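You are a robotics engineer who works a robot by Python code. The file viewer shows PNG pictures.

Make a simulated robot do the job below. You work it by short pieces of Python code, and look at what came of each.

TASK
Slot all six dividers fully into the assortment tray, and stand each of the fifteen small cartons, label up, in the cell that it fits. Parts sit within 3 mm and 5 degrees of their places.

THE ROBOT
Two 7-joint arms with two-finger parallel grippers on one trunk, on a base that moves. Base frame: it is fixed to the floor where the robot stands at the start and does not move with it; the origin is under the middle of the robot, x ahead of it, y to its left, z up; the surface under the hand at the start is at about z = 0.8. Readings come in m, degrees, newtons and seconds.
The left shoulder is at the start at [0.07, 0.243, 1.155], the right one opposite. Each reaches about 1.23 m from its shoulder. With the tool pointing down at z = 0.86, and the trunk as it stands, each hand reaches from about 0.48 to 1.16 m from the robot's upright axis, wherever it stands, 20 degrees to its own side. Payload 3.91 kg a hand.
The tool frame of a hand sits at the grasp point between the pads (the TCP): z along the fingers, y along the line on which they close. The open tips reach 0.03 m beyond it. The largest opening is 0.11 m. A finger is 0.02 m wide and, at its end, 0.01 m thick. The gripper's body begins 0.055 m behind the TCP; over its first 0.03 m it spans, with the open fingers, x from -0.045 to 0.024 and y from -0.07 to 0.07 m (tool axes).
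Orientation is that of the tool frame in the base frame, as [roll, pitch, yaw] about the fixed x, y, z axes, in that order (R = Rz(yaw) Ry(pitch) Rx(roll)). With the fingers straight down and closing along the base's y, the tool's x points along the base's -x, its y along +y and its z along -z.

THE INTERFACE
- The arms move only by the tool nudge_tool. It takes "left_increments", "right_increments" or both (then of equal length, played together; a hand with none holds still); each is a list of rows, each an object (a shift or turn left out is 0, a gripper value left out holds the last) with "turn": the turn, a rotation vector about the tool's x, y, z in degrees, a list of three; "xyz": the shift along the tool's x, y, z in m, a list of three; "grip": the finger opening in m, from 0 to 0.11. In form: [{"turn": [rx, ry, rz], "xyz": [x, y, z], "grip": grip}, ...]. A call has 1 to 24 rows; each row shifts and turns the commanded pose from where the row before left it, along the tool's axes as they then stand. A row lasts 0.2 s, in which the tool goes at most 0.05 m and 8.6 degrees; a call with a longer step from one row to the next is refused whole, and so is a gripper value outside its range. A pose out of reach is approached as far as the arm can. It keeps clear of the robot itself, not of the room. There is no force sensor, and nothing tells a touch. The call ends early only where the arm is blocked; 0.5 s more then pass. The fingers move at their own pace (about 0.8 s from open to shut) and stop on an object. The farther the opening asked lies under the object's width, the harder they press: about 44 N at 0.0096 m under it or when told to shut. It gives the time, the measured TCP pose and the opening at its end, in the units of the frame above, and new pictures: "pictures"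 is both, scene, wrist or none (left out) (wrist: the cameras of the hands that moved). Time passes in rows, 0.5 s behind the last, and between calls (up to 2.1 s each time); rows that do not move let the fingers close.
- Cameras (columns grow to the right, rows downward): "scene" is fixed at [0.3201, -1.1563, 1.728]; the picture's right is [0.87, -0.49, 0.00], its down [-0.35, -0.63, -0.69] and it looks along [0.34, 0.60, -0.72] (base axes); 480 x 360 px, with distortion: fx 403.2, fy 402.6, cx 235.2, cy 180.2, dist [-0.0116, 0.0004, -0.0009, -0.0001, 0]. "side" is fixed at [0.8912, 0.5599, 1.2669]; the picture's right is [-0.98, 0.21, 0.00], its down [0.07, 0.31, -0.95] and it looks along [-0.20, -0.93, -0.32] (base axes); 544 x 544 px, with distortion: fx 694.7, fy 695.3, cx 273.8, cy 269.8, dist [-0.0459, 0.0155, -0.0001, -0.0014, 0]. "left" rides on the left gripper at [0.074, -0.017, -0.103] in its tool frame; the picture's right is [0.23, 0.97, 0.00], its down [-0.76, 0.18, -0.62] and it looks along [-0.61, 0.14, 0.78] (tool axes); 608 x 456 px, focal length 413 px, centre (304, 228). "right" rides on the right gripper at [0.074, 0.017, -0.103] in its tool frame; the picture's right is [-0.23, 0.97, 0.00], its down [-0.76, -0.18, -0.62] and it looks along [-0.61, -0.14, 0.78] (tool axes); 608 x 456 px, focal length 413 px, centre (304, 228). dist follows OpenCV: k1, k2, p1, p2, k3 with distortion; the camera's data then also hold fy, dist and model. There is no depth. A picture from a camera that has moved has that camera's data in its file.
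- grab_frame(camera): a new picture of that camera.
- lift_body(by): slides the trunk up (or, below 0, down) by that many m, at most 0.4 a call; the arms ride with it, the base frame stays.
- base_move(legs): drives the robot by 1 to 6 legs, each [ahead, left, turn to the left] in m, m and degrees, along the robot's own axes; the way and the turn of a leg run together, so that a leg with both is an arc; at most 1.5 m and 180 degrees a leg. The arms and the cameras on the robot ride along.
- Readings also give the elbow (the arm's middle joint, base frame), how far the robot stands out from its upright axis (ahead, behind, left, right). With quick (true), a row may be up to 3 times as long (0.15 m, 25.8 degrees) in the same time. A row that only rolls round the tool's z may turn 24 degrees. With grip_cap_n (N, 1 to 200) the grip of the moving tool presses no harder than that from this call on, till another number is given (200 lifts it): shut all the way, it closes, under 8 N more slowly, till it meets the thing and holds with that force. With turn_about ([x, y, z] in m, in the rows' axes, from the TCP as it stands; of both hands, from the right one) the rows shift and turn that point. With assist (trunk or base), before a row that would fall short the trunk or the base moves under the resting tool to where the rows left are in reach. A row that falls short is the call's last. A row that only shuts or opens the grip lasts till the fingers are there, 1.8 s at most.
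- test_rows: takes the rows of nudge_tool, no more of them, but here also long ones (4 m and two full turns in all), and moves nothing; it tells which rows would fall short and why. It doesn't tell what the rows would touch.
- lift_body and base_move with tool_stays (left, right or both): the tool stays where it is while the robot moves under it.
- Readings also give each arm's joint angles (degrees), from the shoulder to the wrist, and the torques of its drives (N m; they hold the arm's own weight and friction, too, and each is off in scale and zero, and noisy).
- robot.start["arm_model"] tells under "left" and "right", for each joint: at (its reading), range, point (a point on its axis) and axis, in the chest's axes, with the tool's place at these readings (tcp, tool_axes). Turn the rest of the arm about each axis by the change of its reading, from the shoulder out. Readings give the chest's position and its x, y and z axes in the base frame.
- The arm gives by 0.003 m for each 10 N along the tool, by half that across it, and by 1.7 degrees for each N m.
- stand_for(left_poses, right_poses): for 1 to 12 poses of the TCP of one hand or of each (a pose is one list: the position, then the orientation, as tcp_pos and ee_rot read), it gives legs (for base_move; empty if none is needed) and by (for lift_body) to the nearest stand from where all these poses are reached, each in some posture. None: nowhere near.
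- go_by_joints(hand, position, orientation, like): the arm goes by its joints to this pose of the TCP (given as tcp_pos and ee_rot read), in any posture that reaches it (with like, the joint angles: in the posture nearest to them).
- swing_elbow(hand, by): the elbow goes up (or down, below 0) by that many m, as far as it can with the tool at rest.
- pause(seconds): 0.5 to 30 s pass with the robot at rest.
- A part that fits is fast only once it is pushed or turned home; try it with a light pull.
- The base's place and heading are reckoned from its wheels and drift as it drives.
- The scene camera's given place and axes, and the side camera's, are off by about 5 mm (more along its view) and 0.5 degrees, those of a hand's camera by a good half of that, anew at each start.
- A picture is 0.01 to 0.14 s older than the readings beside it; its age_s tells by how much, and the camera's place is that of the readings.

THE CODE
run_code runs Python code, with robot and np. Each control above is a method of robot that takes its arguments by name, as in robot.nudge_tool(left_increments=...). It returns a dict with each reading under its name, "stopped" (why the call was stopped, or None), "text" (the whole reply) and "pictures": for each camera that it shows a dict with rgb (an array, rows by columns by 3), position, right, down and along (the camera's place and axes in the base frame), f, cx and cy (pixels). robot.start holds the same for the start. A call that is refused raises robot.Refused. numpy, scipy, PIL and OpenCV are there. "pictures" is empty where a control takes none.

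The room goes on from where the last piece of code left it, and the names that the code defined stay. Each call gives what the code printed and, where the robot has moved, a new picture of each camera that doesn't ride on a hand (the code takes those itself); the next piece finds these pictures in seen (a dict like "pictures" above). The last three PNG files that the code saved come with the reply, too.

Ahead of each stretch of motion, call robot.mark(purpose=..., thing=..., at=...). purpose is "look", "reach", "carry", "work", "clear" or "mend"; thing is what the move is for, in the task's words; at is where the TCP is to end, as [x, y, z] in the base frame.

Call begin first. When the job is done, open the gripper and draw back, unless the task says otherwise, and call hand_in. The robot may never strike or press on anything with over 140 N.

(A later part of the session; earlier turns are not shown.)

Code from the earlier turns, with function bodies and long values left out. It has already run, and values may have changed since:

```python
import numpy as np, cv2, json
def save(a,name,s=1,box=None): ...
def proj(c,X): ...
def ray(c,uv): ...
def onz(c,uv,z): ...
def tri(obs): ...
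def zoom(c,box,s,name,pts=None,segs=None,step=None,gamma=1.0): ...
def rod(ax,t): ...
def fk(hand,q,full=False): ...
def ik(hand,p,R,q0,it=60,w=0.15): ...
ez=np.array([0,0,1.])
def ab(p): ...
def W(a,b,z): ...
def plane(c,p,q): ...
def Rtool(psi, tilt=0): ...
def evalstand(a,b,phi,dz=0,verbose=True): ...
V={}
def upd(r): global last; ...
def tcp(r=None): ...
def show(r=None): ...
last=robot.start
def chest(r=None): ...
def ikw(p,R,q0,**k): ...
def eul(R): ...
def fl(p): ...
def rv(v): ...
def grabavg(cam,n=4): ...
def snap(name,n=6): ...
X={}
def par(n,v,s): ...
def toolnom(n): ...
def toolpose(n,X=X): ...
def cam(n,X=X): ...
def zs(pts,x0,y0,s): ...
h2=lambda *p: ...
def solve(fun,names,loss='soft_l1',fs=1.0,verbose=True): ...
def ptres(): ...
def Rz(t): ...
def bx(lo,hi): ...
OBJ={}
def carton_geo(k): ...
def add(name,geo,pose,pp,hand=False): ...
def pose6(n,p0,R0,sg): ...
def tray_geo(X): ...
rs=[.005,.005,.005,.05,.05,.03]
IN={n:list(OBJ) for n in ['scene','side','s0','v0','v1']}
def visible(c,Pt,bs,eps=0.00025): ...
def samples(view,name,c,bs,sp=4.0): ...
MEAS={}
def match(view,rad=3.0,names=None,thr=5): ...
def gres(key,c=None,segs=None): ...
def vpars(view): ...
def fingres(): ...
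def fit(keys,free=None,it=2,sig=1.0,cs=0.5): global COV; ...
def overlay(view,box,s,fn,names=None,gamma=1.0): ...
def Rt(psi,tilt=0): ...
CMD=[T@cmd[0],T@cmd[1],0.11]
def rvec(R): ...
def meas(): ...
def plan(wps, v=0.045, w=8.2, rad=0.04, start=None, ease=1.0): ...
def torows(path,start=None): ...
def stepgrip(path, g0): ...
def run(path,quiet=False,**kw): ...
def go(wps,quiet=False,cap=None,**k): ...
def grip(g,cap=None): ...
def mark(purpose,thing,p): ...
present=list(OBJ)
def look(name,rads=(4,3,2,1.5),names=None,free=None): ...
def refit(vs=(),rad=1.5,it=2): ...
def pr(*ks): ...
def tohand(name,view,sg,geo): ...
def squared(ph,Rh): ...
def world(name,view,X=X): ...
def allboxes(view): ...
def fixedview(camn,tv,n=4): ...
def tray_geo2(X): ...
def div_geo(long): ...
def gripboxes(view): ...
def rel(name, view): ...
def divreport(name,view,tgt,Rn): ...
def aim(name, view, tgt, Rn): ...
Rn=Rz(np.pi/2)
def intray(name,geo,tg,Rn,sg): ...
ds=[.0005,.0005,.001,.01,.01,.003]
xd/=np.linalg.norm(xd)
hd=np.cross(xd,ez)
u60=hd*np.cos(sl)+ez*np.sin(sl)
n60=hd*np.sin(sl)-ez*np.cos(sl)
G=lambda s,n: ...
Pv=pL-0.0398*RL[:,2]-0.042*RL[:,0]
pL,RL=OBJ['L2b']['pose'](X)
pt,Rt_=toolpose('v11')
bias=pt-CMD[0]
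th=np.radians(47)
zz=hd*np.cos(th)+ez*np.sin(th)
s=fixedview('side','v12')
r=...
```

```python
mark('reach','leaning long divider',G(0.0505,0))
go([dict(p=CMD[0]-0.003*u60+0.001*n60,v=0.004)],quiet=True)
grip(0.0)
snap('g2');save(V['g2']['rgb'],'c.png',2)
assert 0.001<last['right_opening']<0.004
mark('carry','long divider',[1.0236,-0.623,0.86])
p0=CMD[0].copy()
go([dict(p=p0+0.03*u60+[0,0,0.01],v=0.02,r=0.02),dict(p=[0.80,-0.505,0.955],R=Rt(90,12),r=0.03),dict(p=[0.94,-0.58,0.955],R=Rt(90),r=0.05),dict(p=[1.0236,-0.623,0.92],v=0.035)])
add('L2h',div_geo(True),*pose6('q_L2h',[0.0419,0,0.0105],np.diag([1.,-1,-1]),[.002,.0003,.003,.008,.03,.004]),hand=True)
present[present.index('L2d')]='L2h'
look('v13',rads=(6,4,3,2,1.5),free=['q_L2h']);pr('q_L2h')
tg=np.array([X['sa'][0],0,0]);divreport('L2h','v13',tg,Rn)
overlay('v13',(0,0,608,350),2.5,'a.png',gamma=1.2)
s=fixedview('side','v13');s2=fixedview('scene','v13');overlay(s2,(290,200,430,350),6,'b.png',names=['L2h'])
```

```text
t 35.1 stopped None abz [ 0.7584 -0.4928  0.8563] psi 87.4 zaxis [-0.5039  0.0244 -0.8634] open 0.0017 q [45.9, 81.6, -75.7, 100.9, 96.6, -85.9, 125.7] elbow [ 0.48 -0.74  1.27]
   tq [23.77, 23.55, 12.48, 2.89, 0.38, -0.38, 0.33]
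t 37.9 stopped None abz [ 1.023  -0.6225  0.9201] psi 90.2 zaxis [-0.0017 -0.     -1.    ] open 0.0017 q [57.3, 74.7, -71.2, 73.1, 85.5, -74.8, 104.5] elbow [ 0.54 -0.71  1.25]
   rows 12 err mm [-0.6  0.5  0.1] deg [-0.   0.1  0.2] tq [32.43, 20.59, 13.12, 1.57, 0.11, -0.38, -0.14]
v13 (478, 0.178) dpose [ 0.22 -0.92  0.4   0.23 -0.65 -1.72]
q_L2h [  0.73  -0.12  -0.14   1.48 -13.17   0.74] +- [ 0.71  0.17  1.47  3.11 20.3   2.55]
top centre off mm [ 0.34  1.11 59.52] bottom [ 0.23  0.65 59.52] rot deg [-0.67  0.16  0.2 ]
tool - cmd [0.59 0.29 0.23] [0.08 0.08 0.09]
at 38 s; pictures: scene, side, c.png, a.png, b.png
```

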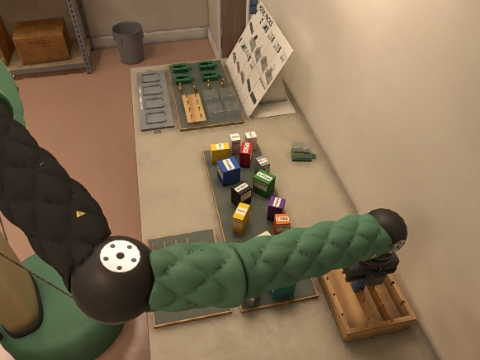

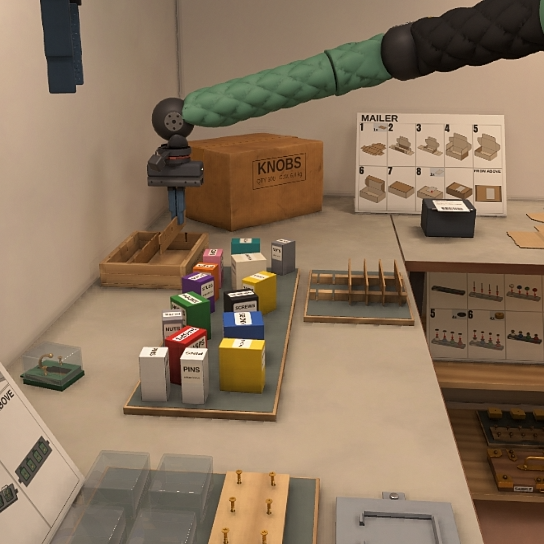

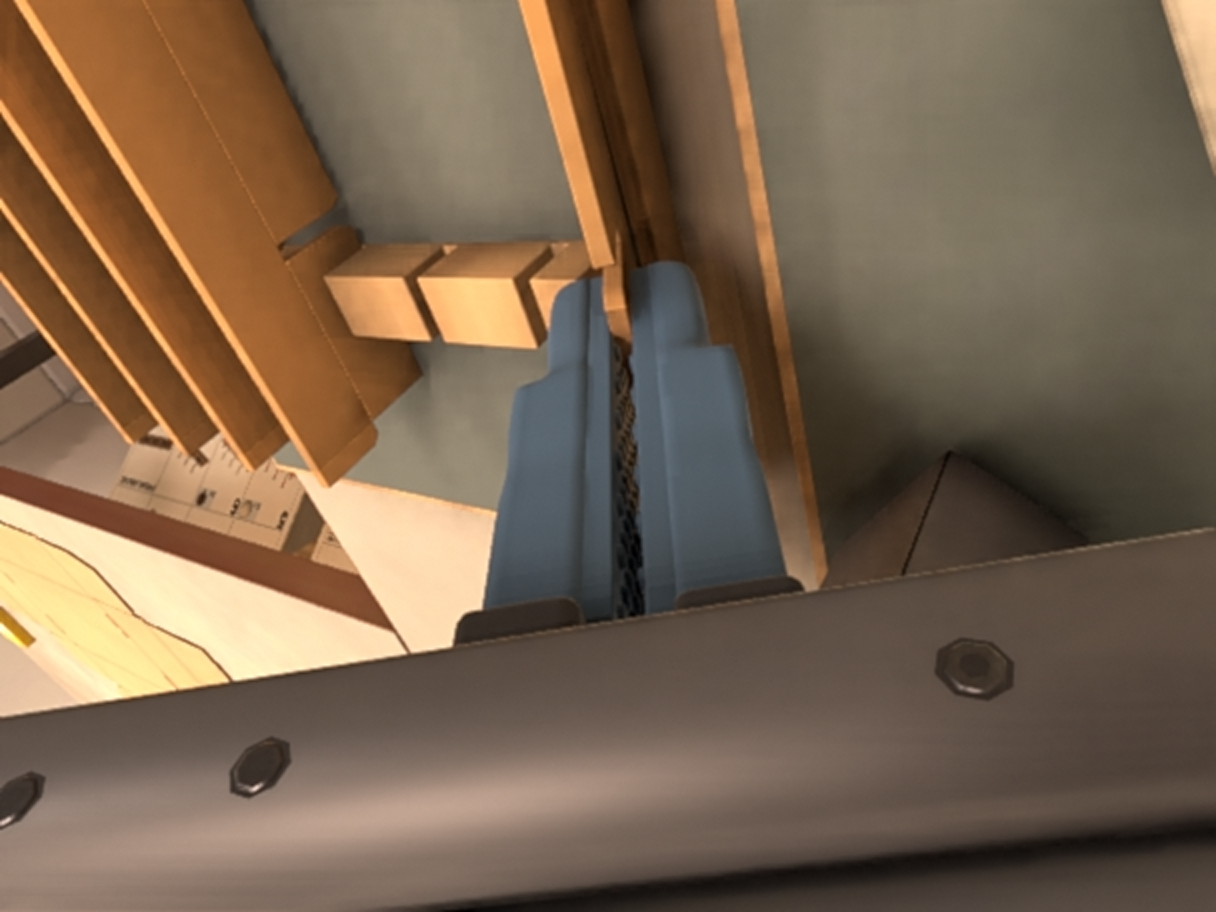

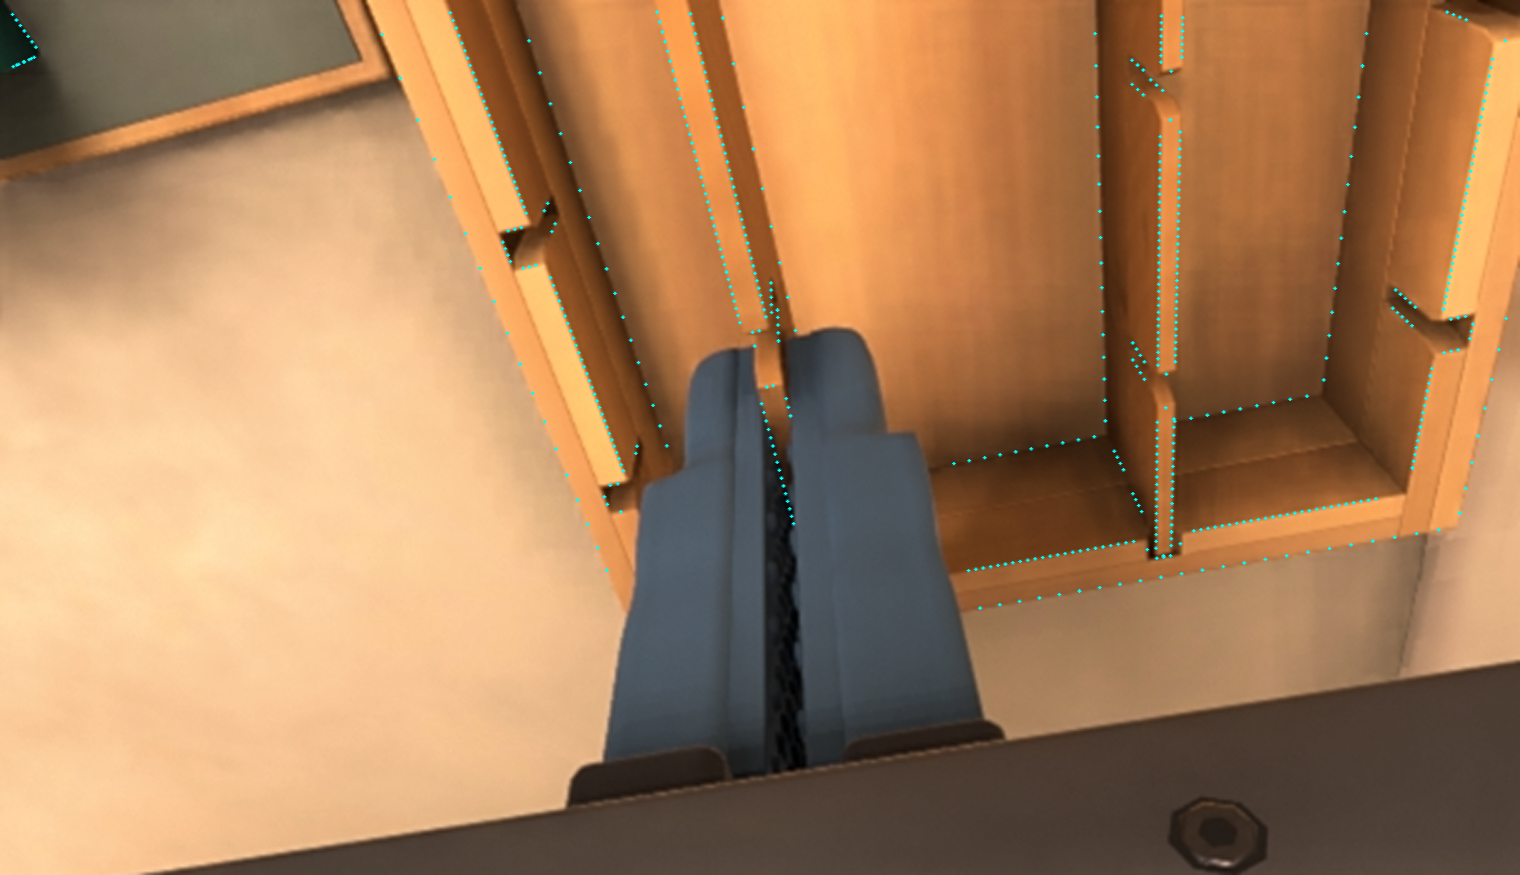

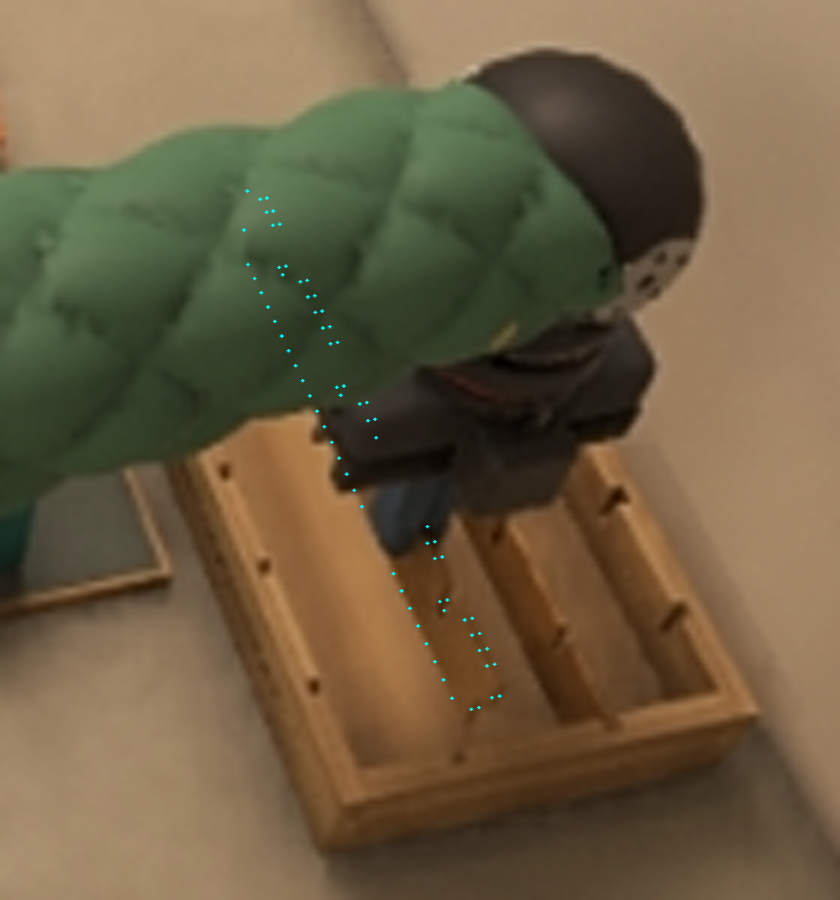

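```python
match('side_v13',1.5,['tray','L1t','pink','teal','cream','purple','orange']);fit(list(MEAS))
overlay('side_v13',(130,205,215,290),11,'b.png',names=['L2h','tray'],gamma=0.8)
for rad in (3,2,1.5):
    match('side_v13',rad,['L2h'],thr=3);match('v13',1.5,['L2h']);r=fit([('side_v13','L2h'),('v13','L2h')],free=['q_L2h'])
print(r);pr('q_L2h');divreport('L2h','v13',tg,Rn)
overlay('side_v13',(130,205,215,290),11,'a.png',names=['L2h','tray'],gamma=0.8)
```

```text
(124, 0.125)
q_L2h [  0.7   -0.16  -0.52   1.   -15.36   0.79] +- [ 0.41  0.08  0.64  2.94 10.24  2.04]
top centre off mm [ 0.42  1.14 59.43] bottom [ 0.32  0.58 59.44] rot deg [-0.81  0.14  0.18]
tool - cmd [0.66 0.43 0.17] [0.07 0.08 0.1 ]
at 38 s; pictures: b.png, a.png
```

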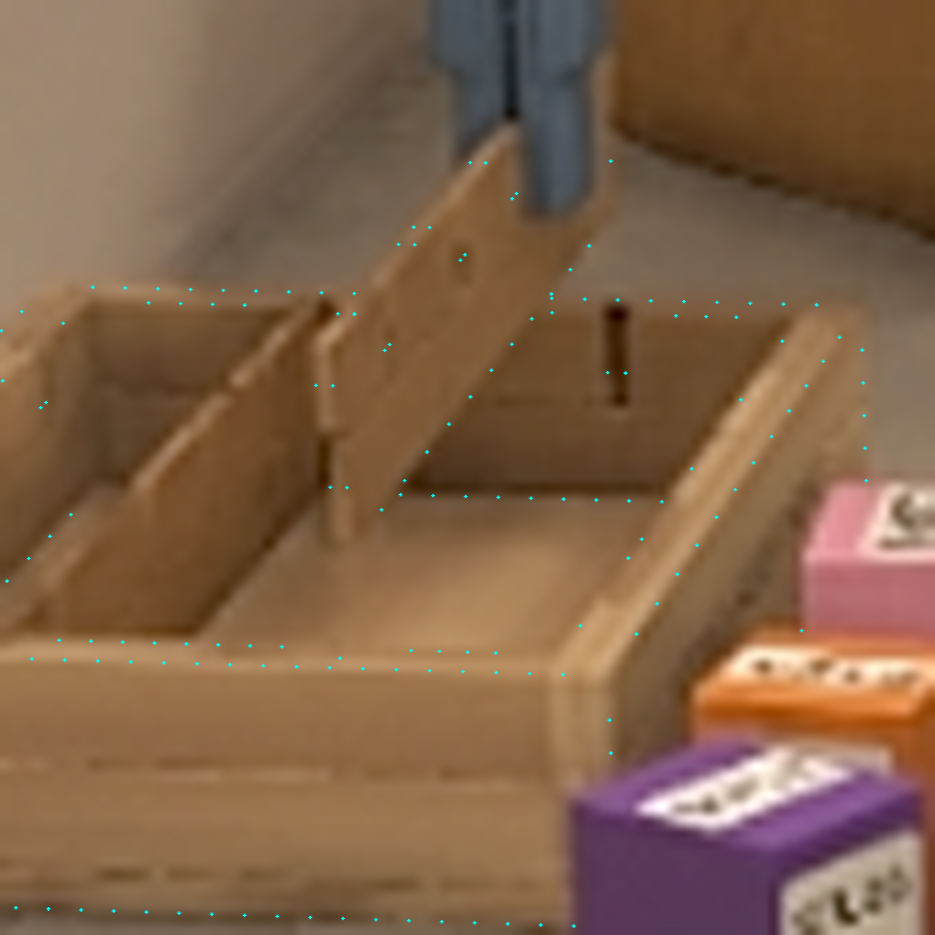

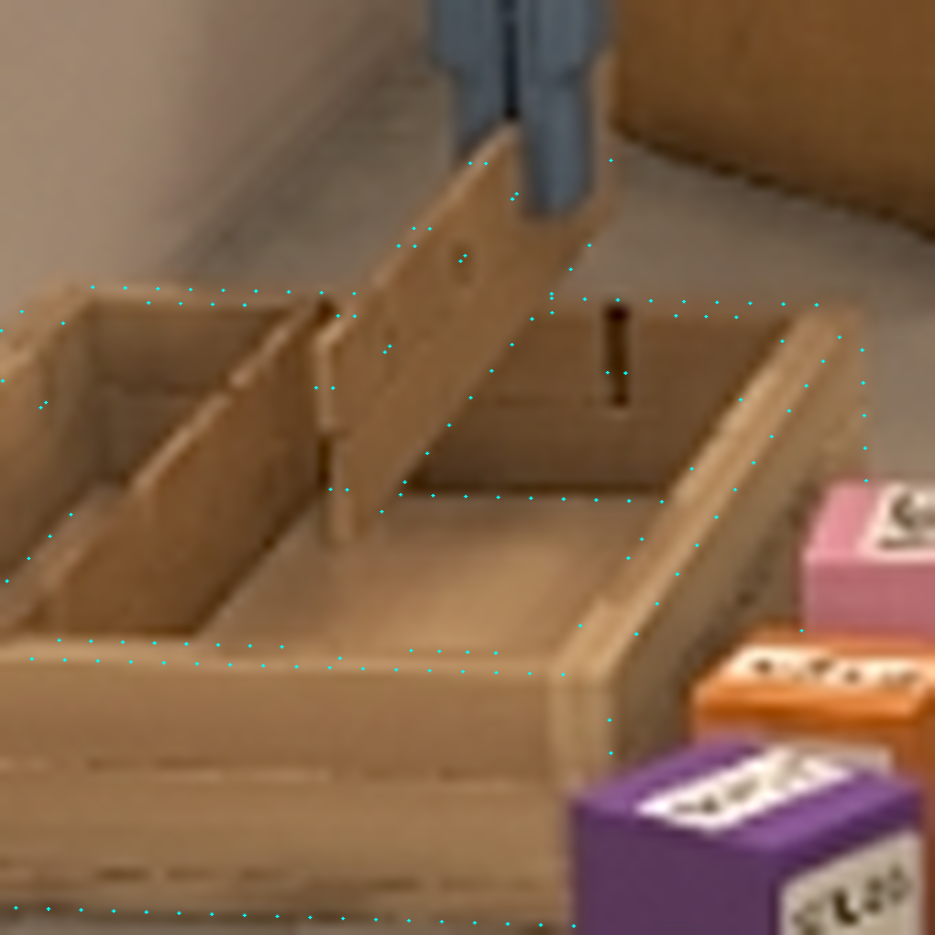

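```python
p,R=OBJ['L2h']['pose'](X);pt,Rt_=toolpose('v13');p=pt+Rt_@p;R=Rt_@R
print(proj(cam('side_v13'),[p+R@[0.1177,0,0],p+R@[0.112,0,-0.0398],p+R@[-0.112,0,-0.0398]]),zs([(325,343),(340,545)],130,205,11))
tp_,tR=OBJ['tray']['pose'](X);print(proj(cam('side_v13'),[tp_+tR@[-0.0856,0.1234,0],tp_+tR@[-0.0856,-0.1234,0],tp_+tR@[-0.0363,-0.1124,-0.02]]),zs([(612,680),(860,308),(619,405)],130,205,11))
```

```text
[[158.7793 235.7974]
 [160.6507 254.6549]
 [184.6106 224.0451]] [[159.0909 235.7273]
 [160.4545 254.0909]]
[[184.758  265.9446]
 [207.7893 232.3138]
 [185.692  241.5894]] [[185.1818 266.3636]
 [207.7273 232.5455]
 [185.8182 241.3636]]
at 38 s; pictures: none, as the robot has not moved
```

```python
H_=0.0398
def Rx(d): return rod(np.array([1.,0,0]),np.radians(d))
def Ry(d): return rod(np.array([0,1.,0]),np.radians(d))
def divpose(name,view,tg,Rn,along,zb,pitch):
    # bottom centre 'along' m toward the low (+x local) end and zb above the rim; pitch deg lowers that end
    R=Rn@Ry(pitch);b=tg+Rn[:,0]*along+[0,0,zb];return aim(name,view,b+R[:,2]*H_,R)
p,R=divpose('L2h','v13',tg,Rn,-0.0012,0.007,2.0)
go([dict(p=p,R=R,v=0.012)])
look('v14',rads=(4,3,2,1.5));divreport('L2h','v14',tg,Rn)
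w=[divpose('L2h','v14',tg,Rn,*a) for a in [(-0.0012,0,2),(0.0008,-0.0003,2),(0.0006,-0.006,0.3),(0,-0.012,0)]]
go([dict(p=p,R=R,v=v,r=0.001) for (p,R),v in zip(w,[0.005,0.002,0.004,0.005])])
look('v15',rads=(4,3,2,1.5));divreport('L2h','v15',tg,Rn)
overlay('v15',(0,0,608,350),2.5,'a.png',gamma=1.2)
s=fixedview('side','v15');overlay(s,(90,205,220,300),9,'b.png',names=['L2h','tray'],gamma=0.8)
```

```text
t 38.8 stopped None abz [ 1.0232 -0.6232  0.9086] psi 90.1 zaxis [-0.0017 -0.0227 -0.9997] open 0.0017 q [56.6, 74.3, -71.5, 72.9, 84.2, -74.0, 105.1] elbow [ 0.54 -0.7   1.25]
   rows 2 err mm [0.2 0.6 0.4] deg [-0.11  0.24  0.28] tq [32.8, 21.43, 13.3, 2.24, 0.17, -0.35, -0.13]
v14 (463, 0.111) dpose [-0.07  0.11  0.01  0.34 -1.06 -0.86]
top centre off mm [-0.68  0.05 46.43] bottom [-0.67 -1.37 46.46] rot deg [-2.05 -0.02  0.16]
tool - cmd [ 0.09  0.31 -0.13] [0.02 0.06 0.26]
t 40.4 stopped None abz [ 1.0229 -0.6246  0.8876] psi 89.7 zaxis [ 0.0018  0.0105 -0.9999] open 0.0017 q [55.0, 73.5, -71.1, 71.0, 86.0, -72.0, 103.9] elbow [ 0.54 -0.7   1.24]
   rows 7 err mm [-0.7 -0.5 -0.5] deg [-0.26  0.02  0.04] tq [32.31, 22.44, 13.59, 1.55, 0.2, -0.39, -0.04]
v15 (466, 0.107) dpose [ 0.42 -0.01  0.69  0.05 -0.21 -0.55]
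top centre off mm [ 0.38 -0.61 27.3 ] bottom [ 0.47 -0.76 27.3 ] rot deg [-0.21 -0.13 -0.34]
tool - cmd [ 0.2  -0.27 -0.48] [-0.19 -0.07 -0.08]
at 40 s; pictures: scene, side, a.png, b.png
```

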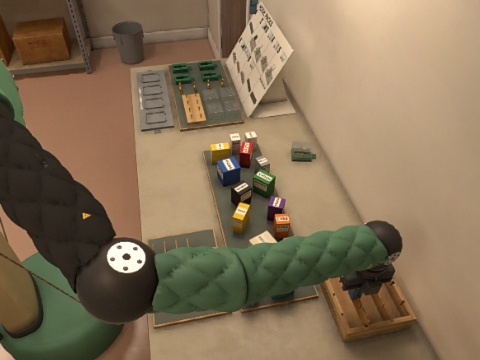

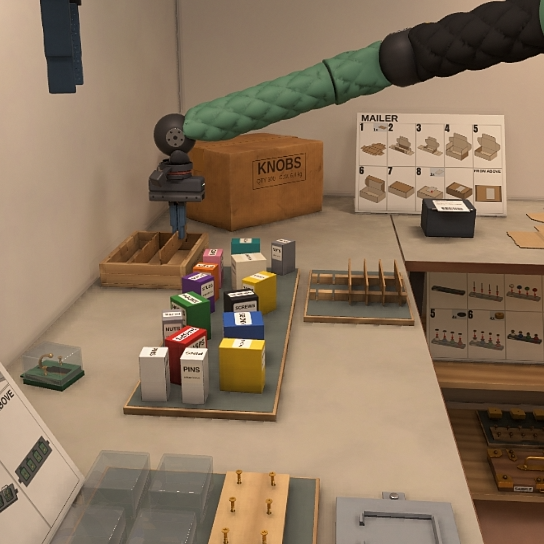

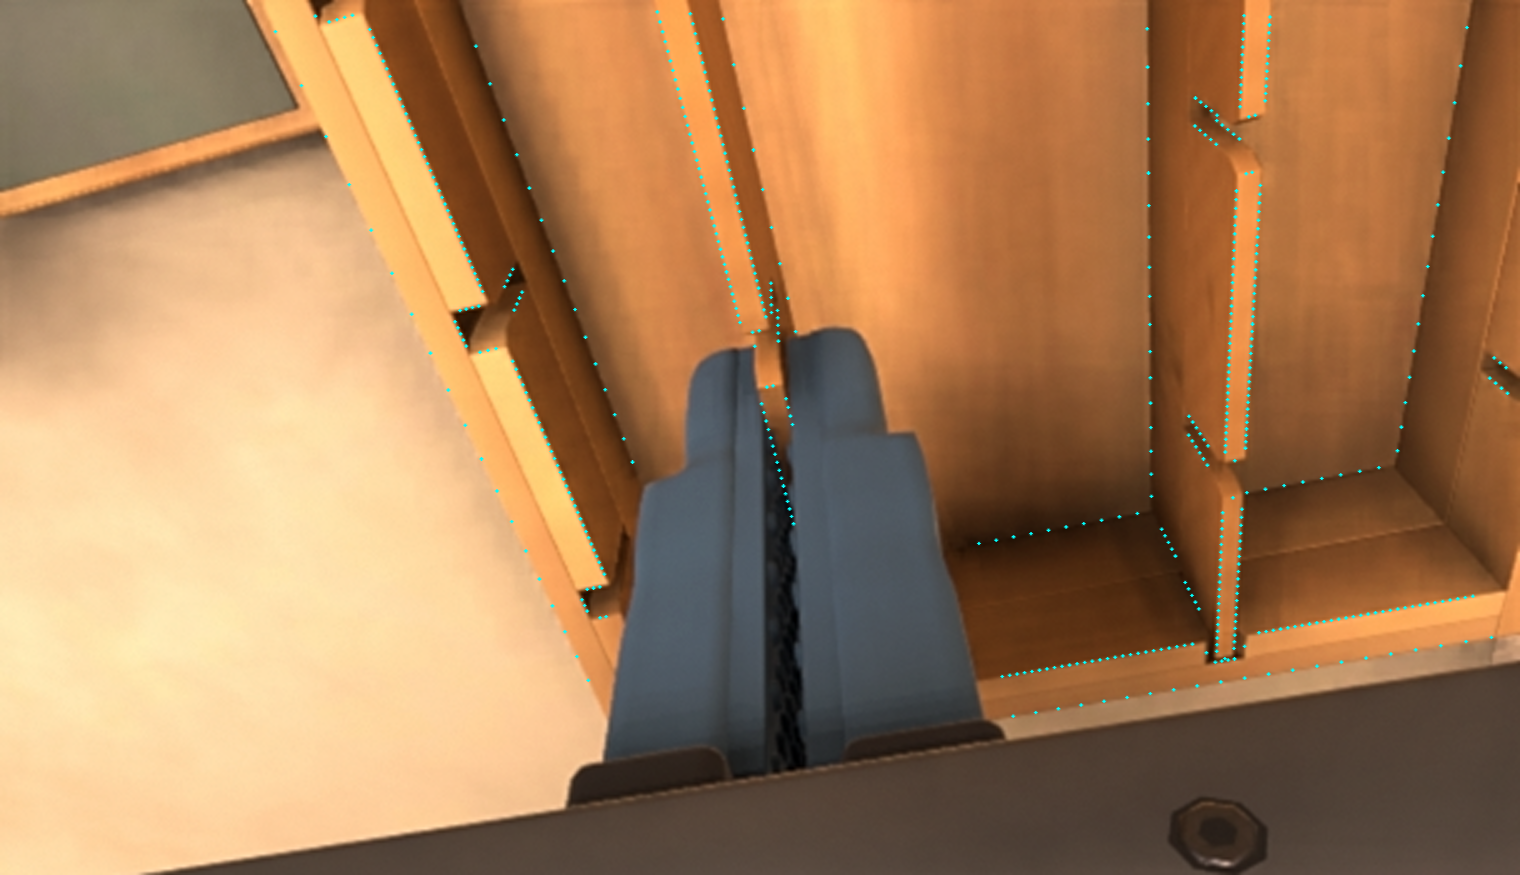

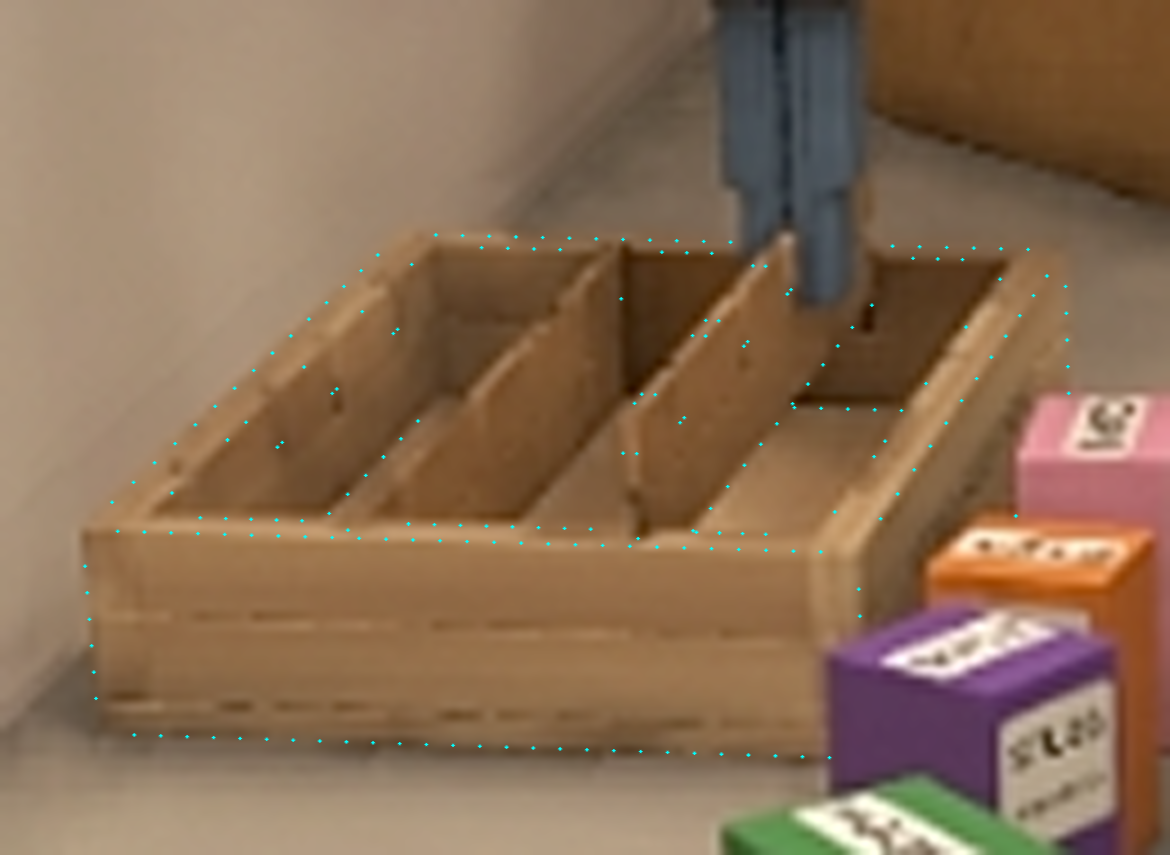

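```python
mark('work','long divider',[1.0236,-0.624,0.86])
p1=CMD[0]+[-0.0002,0.0002,-0.006];R1=Rz(np.radians(0.2))@CMD[1]
go([dict(p=p1,R=R1,v=0.007,r=0.002),dict(p=p1+[0,0,-0.0238],v=0.007)])
look('v16',rads=(4,3,2,1.5));divreport('L2h','v16',tg,Rn)
overlay('v16',(0,0,608,350),2.5,'a.png',gamma=1.2)
s=fixedview('side','v16');overlay(s,(90,205,220,300),9,'b.png',names=['L2h'],gamma=0.8)
```

```text
t 41.8 stopped None abz [ 1.0241 -0.6236  0.8615] psi 89.9 zaxis [ 0.0018  0.0157 -0.9999] open 0.0017 q [53.2, 72.1, -71.1, 69.1, 86.3, -70.1, 102.8] elbow [ 0.54 -0.69  1.23]
   rows 6 err mm [0.7 0.3 3.2] deg [0.04 0.01 0.04] tq [29.89, 21.52, 11.31, 1.2, 0.21, -0.87, -0.05]
v16 (416, 0.125) dpose [-0.18 -0.2  -0.28 -0.03  0.08 -0.86]
top centre off mm [ 0.37 -0.08 -0.22] bottom [ 0.41 -0.05 -0.22] rot deg [ 0.05 -0.06 -0.09]
tool - cmd [0.59 0.02 1.61] [ 0.07 -0.   -0.03]
at 42 s; pictures: scene, side, a.png, b.png
```

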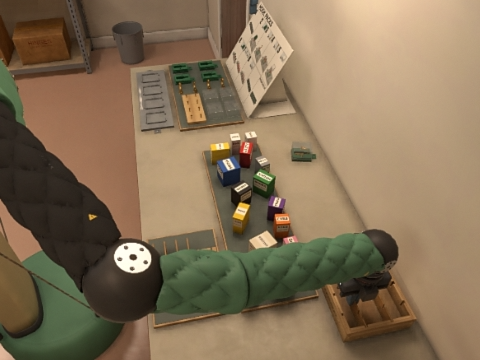

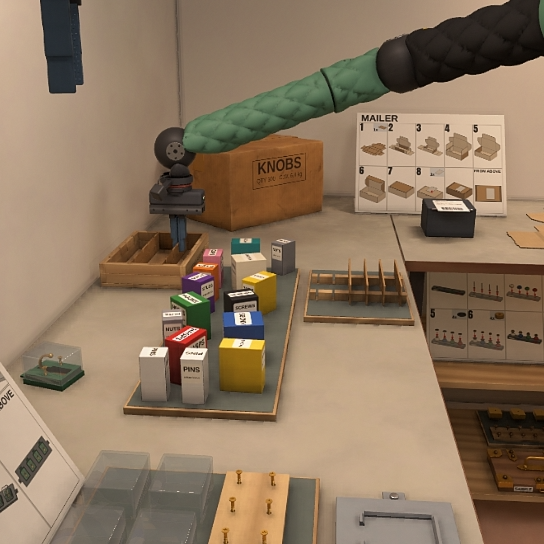

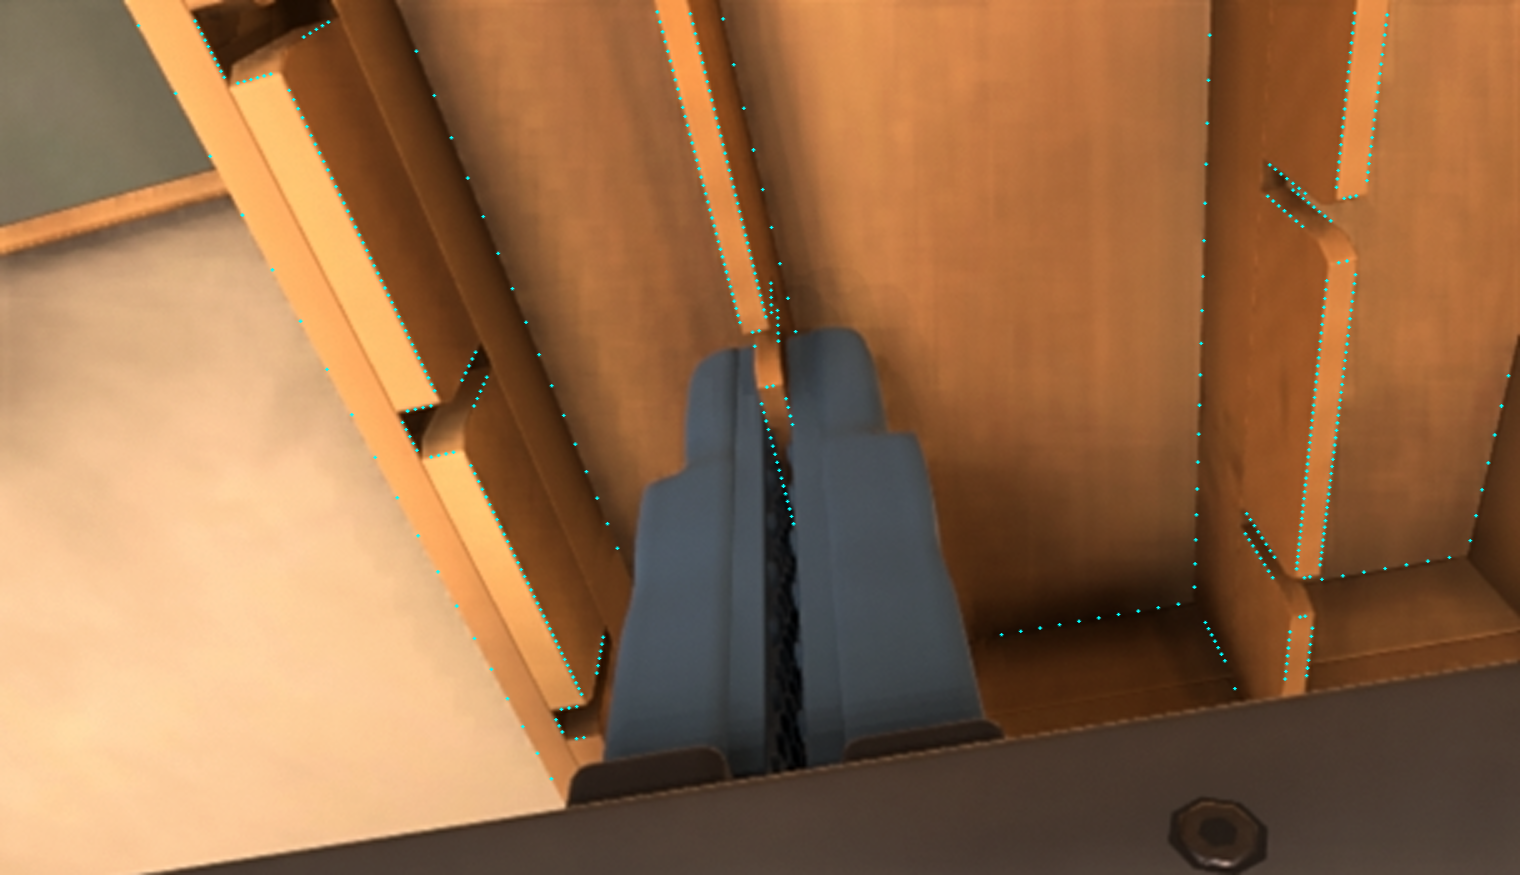

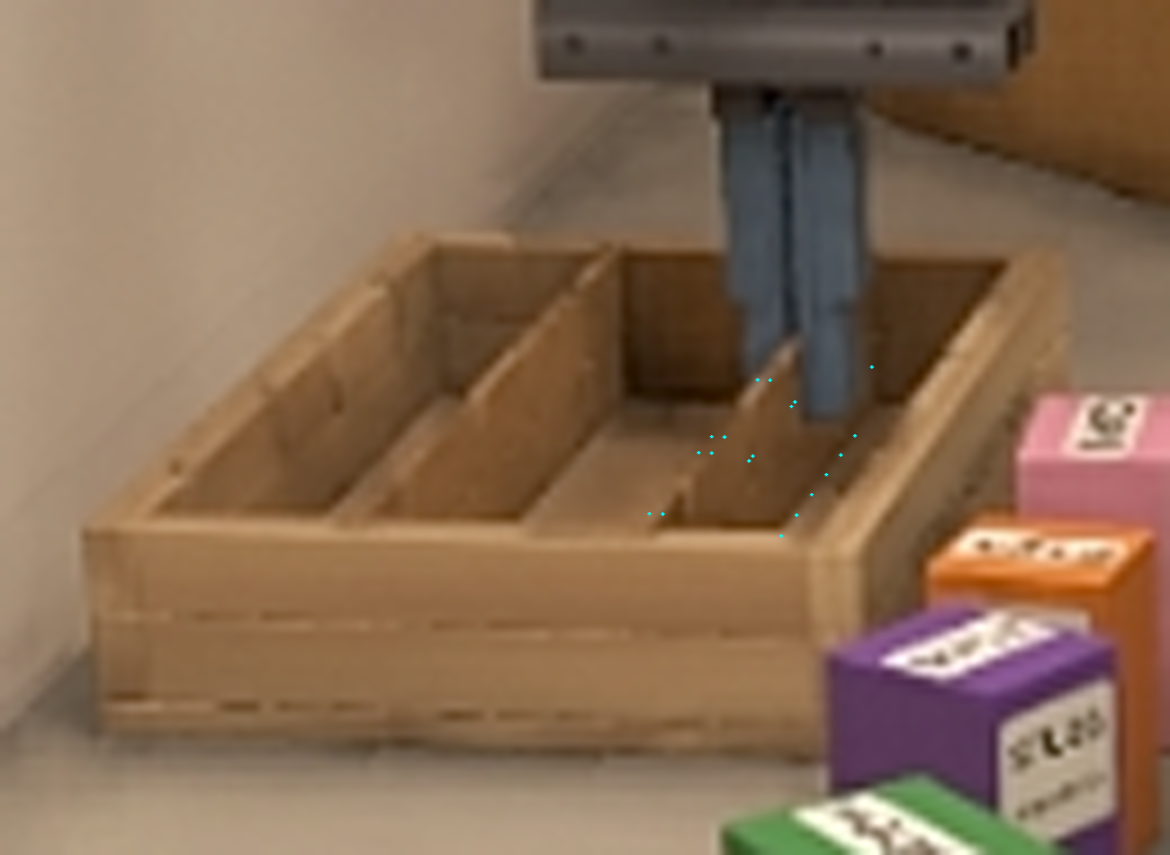

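```python
c=cam('g1');print(onz(c,h2((815,410)),0.833),onz(c,h2((828,473)),0.833),onz(c,h2((490,87)),0.833))
c=cam('v12');print(onz(c,zs([(418,345),(452,420),(727,345),(752,432)],0,0,2.5),0.833))
_dg2=div_geo
def div_geo(long):
    g0,ps=_dg2(long)
    if long: return g0,ps
    def g(X):
        s,bs=g0(X);H,t,tab,sw=X['dd'];m=X['dc'][0];e=[]
        for x in X['sa']:
            for j in(-1,1):
                for y in(-t/2,t/2): e.append([(x+j*m,y,-H),(x+j*sw/2,y,-H+.0035)])
                e.append([(x+j*sw/2,-t/2,-H/2),(x+j*sw/2,t/2,-H/2)])
        return np.r_[s,np.array(e)],bs
    return g,ps+['dc']
for i in range(1,5): OBJ['S%d'%i]['geo']=div_geo(False)[0]
p,R=OBJ['S2']['pose'](X);add('S2',div_geo(False),*pose6('q_S2',p,R@Rz(np.pi),rs))
for psi in(90,270):
    pa=plan([dict(p=[0.95,-0.6,0.95]),dict(p=[0.568,-0.449,0.93],R=Rt(psi),dir=1),dict(p=[0.568,-0.449,0.862])],v=0.1,w=15)
    print(robot.test_rows(right_increments=torows(pa))['text'])
```

```text
[[ 0.6881 -0.4169  0.833 ]] [[ 0.6868 -0.4004  0.833 ]] [[ 0.7301 -0.4869  0.833 ]]
[[ 0.668  -0.4842  0.833 ]
 [ 0.6665 -0.4998  0.833 ]
 [ 0.7352 -0.4841  0.833 ]
 [ 0.7346 -0.4986  0.833 ]]
every row is in reach
every row is in reach
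at 42 s; pictures: scene, side
```

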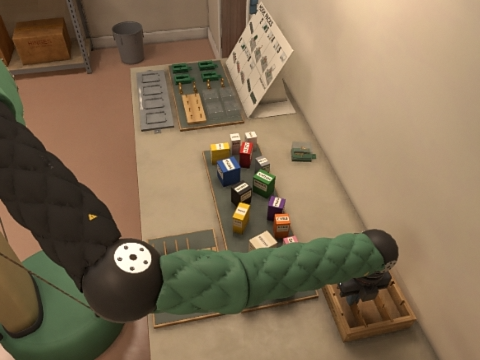

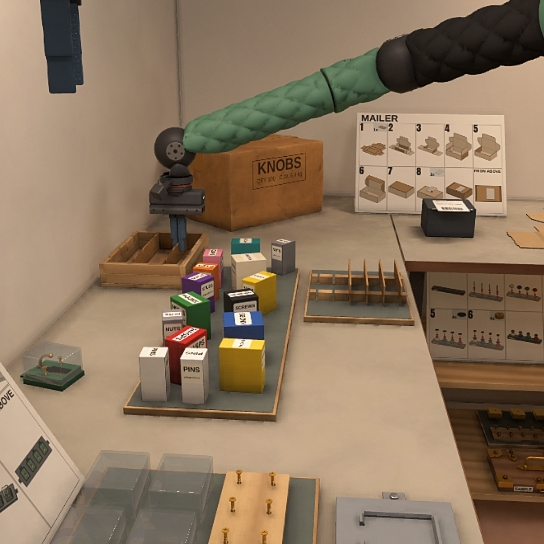

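```python
OBJ['rails']=dict(geo=lambda X:(np.array([[(0,0,0),(0,0,1e-6)]]),[bx((0.552,b-0.0095,0.81),(0.735,b+0.0095,0.8345)) for b in(-0.408,-0.492)]),pose=lambda X:(np.zeros(3),np.eye(3)),pars=[],hand=False)
present.append('rails')
for v in IN:
    if 'rails' not in IN[v]: IN[v].append('rails')
for v in ['s0','v1','v2','g1','v10','v11','v12']:
    for rad in (2,): match(v,rad,['S1','S2','S3','S4'])
refit(['v14','v15','v16']);refit(['v1','v2','g1','v10','v11','v12'])
pr('mount','tp','td','sa','sb','dl','dd','zm')
for n in ['S1','S2','S3','S4']: print(n,*OBJ[n]['pose'](X)[:1],COV['q_'+n]*1000)
intray('L2t',div_geo(True),tg,Rn,ds);present[present.index('L2h')]='L2t'
def topick(name,psi,thing,g=0.018):
    p,R=OBJ[name]['pose'](X);p0=CMD[0].copy()
    mark('clear',thing,p0+[0,0,0.07]);grip(g)
    mark('reach','short divider',p+[0,0,0.008])
    go([dict(p=[p0[0],p0[1],0.94],r=0.035),dict(p=[p[0],p[1],0.945],R=Rt(psi),r=0.035),dict(p=p+[0,0,0.048],v=0.03)])
    v='pre'+name;look(v,free=['q_'+name]);pr('q_'+name);print(OBJ[name]['pose'](X))
    overlay(v,(0,0,608,350),2.5,'a.png',gamma=1.0)
topick('S4',90,'long divider')
```

```text
refit (12373, 0.169)
refit (12359, 0.17)
mount [-2.53 -4.65  4.4  -6.53 -0.04  3.51] +- [0.19 0.14 0.45 0.52 0.67 0.71]
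tp [1059.92 -581.2   850.77   -2.14] +- [0.17 0.22 0.48 0.91]
td [ 74.56 112.4   11.02  46.88   6.96] +- [0.08 0.11 0.04 0.34 0.35]
sa [-36.12  28.  ] +- [0.22 0.08]
sb [ 78.29  18.09 -25.91 -77.98] +- [0.18 0.1  0.08 0.09]
dl [112.05  73.83] +- [0.16 0.13]
dd [39.67  2.97  5.58  3.79] +- [0.1  0.02 0.11 0.05]
zm [813.53] +- [0.48]
S1 [ 0.5685 -0.4494  0.8544] [0.3868 0.3659 0.523  4.2141 5.9193 4.0549]
S2 [ 0.5986 -0.448   0.8545] [0.343  0.3664 0.4959 4.0957 4.0704 4.0025]
S3 [ 0.6287 -0.4491  0.8546] [0.2841 0.2981 0.4681 2.388  2.838  2.1345]
S4 [ 0.6586 -0.4492  0.8548] [0.2479 0.2377 0.4612 1.8539 2.3053 1.1991]
t 42.7 stopped None abz [ 1.0218 -0.6228  0.8587] psi 89.9 zaxis [ 0.0018  0.0157 -0.9999] open 0.0177 q [53.1, 72.1, -71.1, 69.1, 86.3, -69.9, 102.9] elbow [ 0.54 -0.69  1.23]
   tq [32.96, 21.27, 12.56, 1.42, 0.26, -0.42, -0.08]
t 45.8 stopped None abz [ 0.6596 -0.4497  0.9029] psi 89.8 zaxis [-0.007  0.    -1.   ] open 0.0177 q [42.4, 96.6, -78.1, 129.7, 69.2, -59.9, 146.5] elbow [ 0.38 -0.78  1.36]
   rows 13 err mm [ 1.  -0.5  0.1] deg [ 0.   0.4 -0.2] tq [13.39, 24.15, 8.79, 5.54, 0.15, -0.5, -0.05]
preS4 (401, 0.207) dpose [ 0.07 -0.49 -0.82  0.54  0.45  1.07]
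q_S4 [ 3.17 -0.42 -0.73  4.52  4.09 -0.44] +- [ 0.34  2.71  3.23 35.42  4.21  3.49]
(array([ 0.6587, -0.4479,  0.8563]), array([[-0.0004,  1.    ,  0.0041],
       [-1.    , -0.0004, -0.0045],
       [-0.0045, -0.0041,  1.    ]]))
at 46 s; pictures: scene, side, a.png
```

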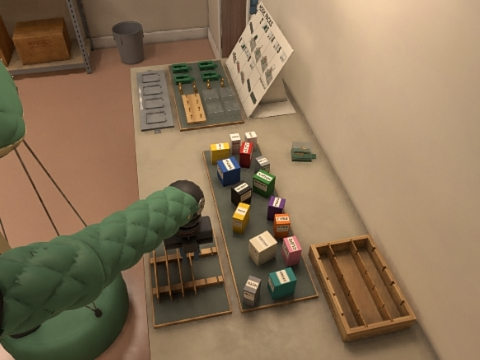

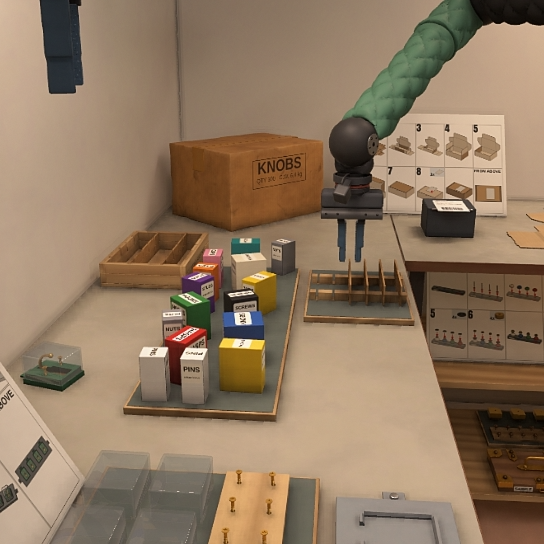

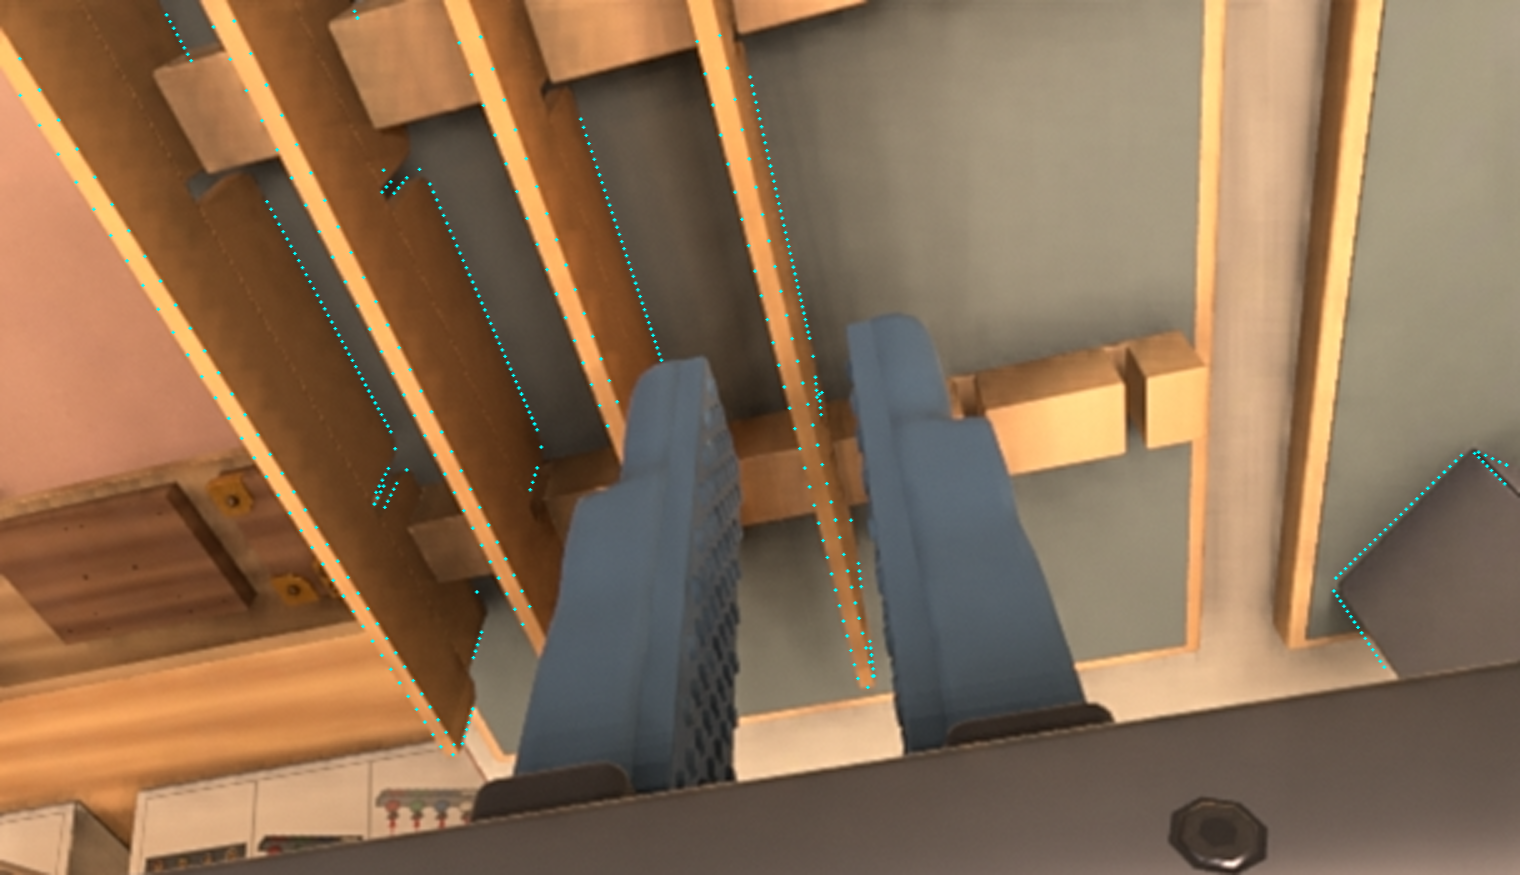

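```python
def bias(view):
    pt,Rt_=toolpose(view);return pt-CMD[0],Rt_@CMD[1].T
def pickshort(name):
    v='pre'+name;refit([v],it=1);refit([v],it=1)
    p,R=OBJ[name]['pose'](X);print(name,p,np.degrees(rvec(R@Rz(np.arctan2(R[1,0],R[0,0])).T)))
    bp,bR=bias(v);mid=p-R[:,2]*0.025
    pg=np.array([mid[0],p[1],p[2]+0.008])
    go([dict(p=pg-0.5*bp,R=rv(-0.5*rvec(bR))@CMD[1],v=0.025)],quiet=True)
    grip(0.0);assert 0.001<last['right_opening']<0.004
    g='g'+name;present.remove(name);look(g,rads=(3,2,1.5))
    ph,Rh=squared(*tohand(name,g,0,0));print('in hand',ph*1000)
    add(name+'h',div_geo(False),*pose6('q_'+name+'h',ph,Rh,[.0005,.0003,.0005,.006,.004,.003]),hand=True);present.append(name+'h')
def carryshort(name,k):
    global tg,Rn
    tg=np.array([0,X['sb'][k],0]);Rn=np.eye(3);h=name+'h'
    p0=CMD[0].copy();pw,Rw=aim(h,'g'+name,tg+[0,0,H_+0.006],Rn)
    bp,bR=bias('g'+name);pw=pw+bp;Rw=bR@Rw
    mark('carry','short divider',pw-[0,0,H_+0.006])
    go([dict(p=p0+[0,0,0.025],v=0.02,r=0),dict(p=[p0[0],p0[1],0.955],r=0.04),dict(p=[pw[0],pw[1],0.955],R=Rw,r=0.035),dict(p=pw,v=0.025)])
    v='hov'+name;look(v,free=['q_'+h]);s=fixedview('side',v)
    for rad in(2,1.5):
        match(s,rad,[h,'tray'],thr=3);match(v,1.5);fit([k_ for k_ in MEAS if k_[0]==v]+[(s,h)],free=['v_'+v,'q_'+h])
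    pr('q_'+h);divreport(h,v,tg,Rn)
    overlay(v,(0,0,608,350),2.5,'a.png',gamma=1.2);overlay(s,(90,185,230,300),8,'b.png',names=[h],gamma=0.8)
pickshort('S4');carryshort('S4',3)
```

```text
refit (12756, 0.173)
refit (12755, 0.171)
S4 [ 0.6586 -0.4491  0.8548] [0.1034 0.0718 0.0001]
t 48.0 stopped None abz [ 0.6571 -0.4489  0.8624] psi 89.8 zaxis [ 0.      0.0017 -1.    ] open 0.002 q [40.0, 94.0, -79.8, 127.3, 65.2, -57.0, 148.3] elbow [ 0.4  -0.78  1.34]
   tq [14.95, 25.38, 8.53, 4.98, 0.19, -0.55, -0.15]
gS4 (270, 0.393) dpose [ 0.1  -0.65 -0.05  0.6   0.58  1.02]
in hand [0.2332 0.     6.8921]
t 52.4 stopped None abz [ 1.06   -0.6584  0.9031] psi 180.1 zaxis [-0.0018  0.0052 -1.    ] open 0.002 q [56.9, 70.0, -68.9, 61.4, 85.5, -75.1, 6.8] elbow [ 0.56 -0.68  1.23]
   rows 17 err mm [ 0.   0.8 -0.3] deg [-0.1   0.17  0.23] tq [34.99, 20.15, 11.5, 1.78, 0.21, -0.46, -0.02]
hovS4 (497, 0.176) dpose [ 0.29 -0.14  0.33  0.57 -0.68 -1.55]
q_S4h [-0.57  0.04 -0.31  1.19 -0.36  0.21] +- [0.29 0.11 0.34 2.46 3.7  2.28]
top centre off mm [ 1.23  0.52 46.13] bottom [ 1.3   0.71 46.13] rot deg [ 0.28 -0.1   0.21]
tool - cmd [0.65 0.43 0.02] [-0.05  0.1   0.22]
at 52 s; pictures: scene, side, a.png, b.png
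```

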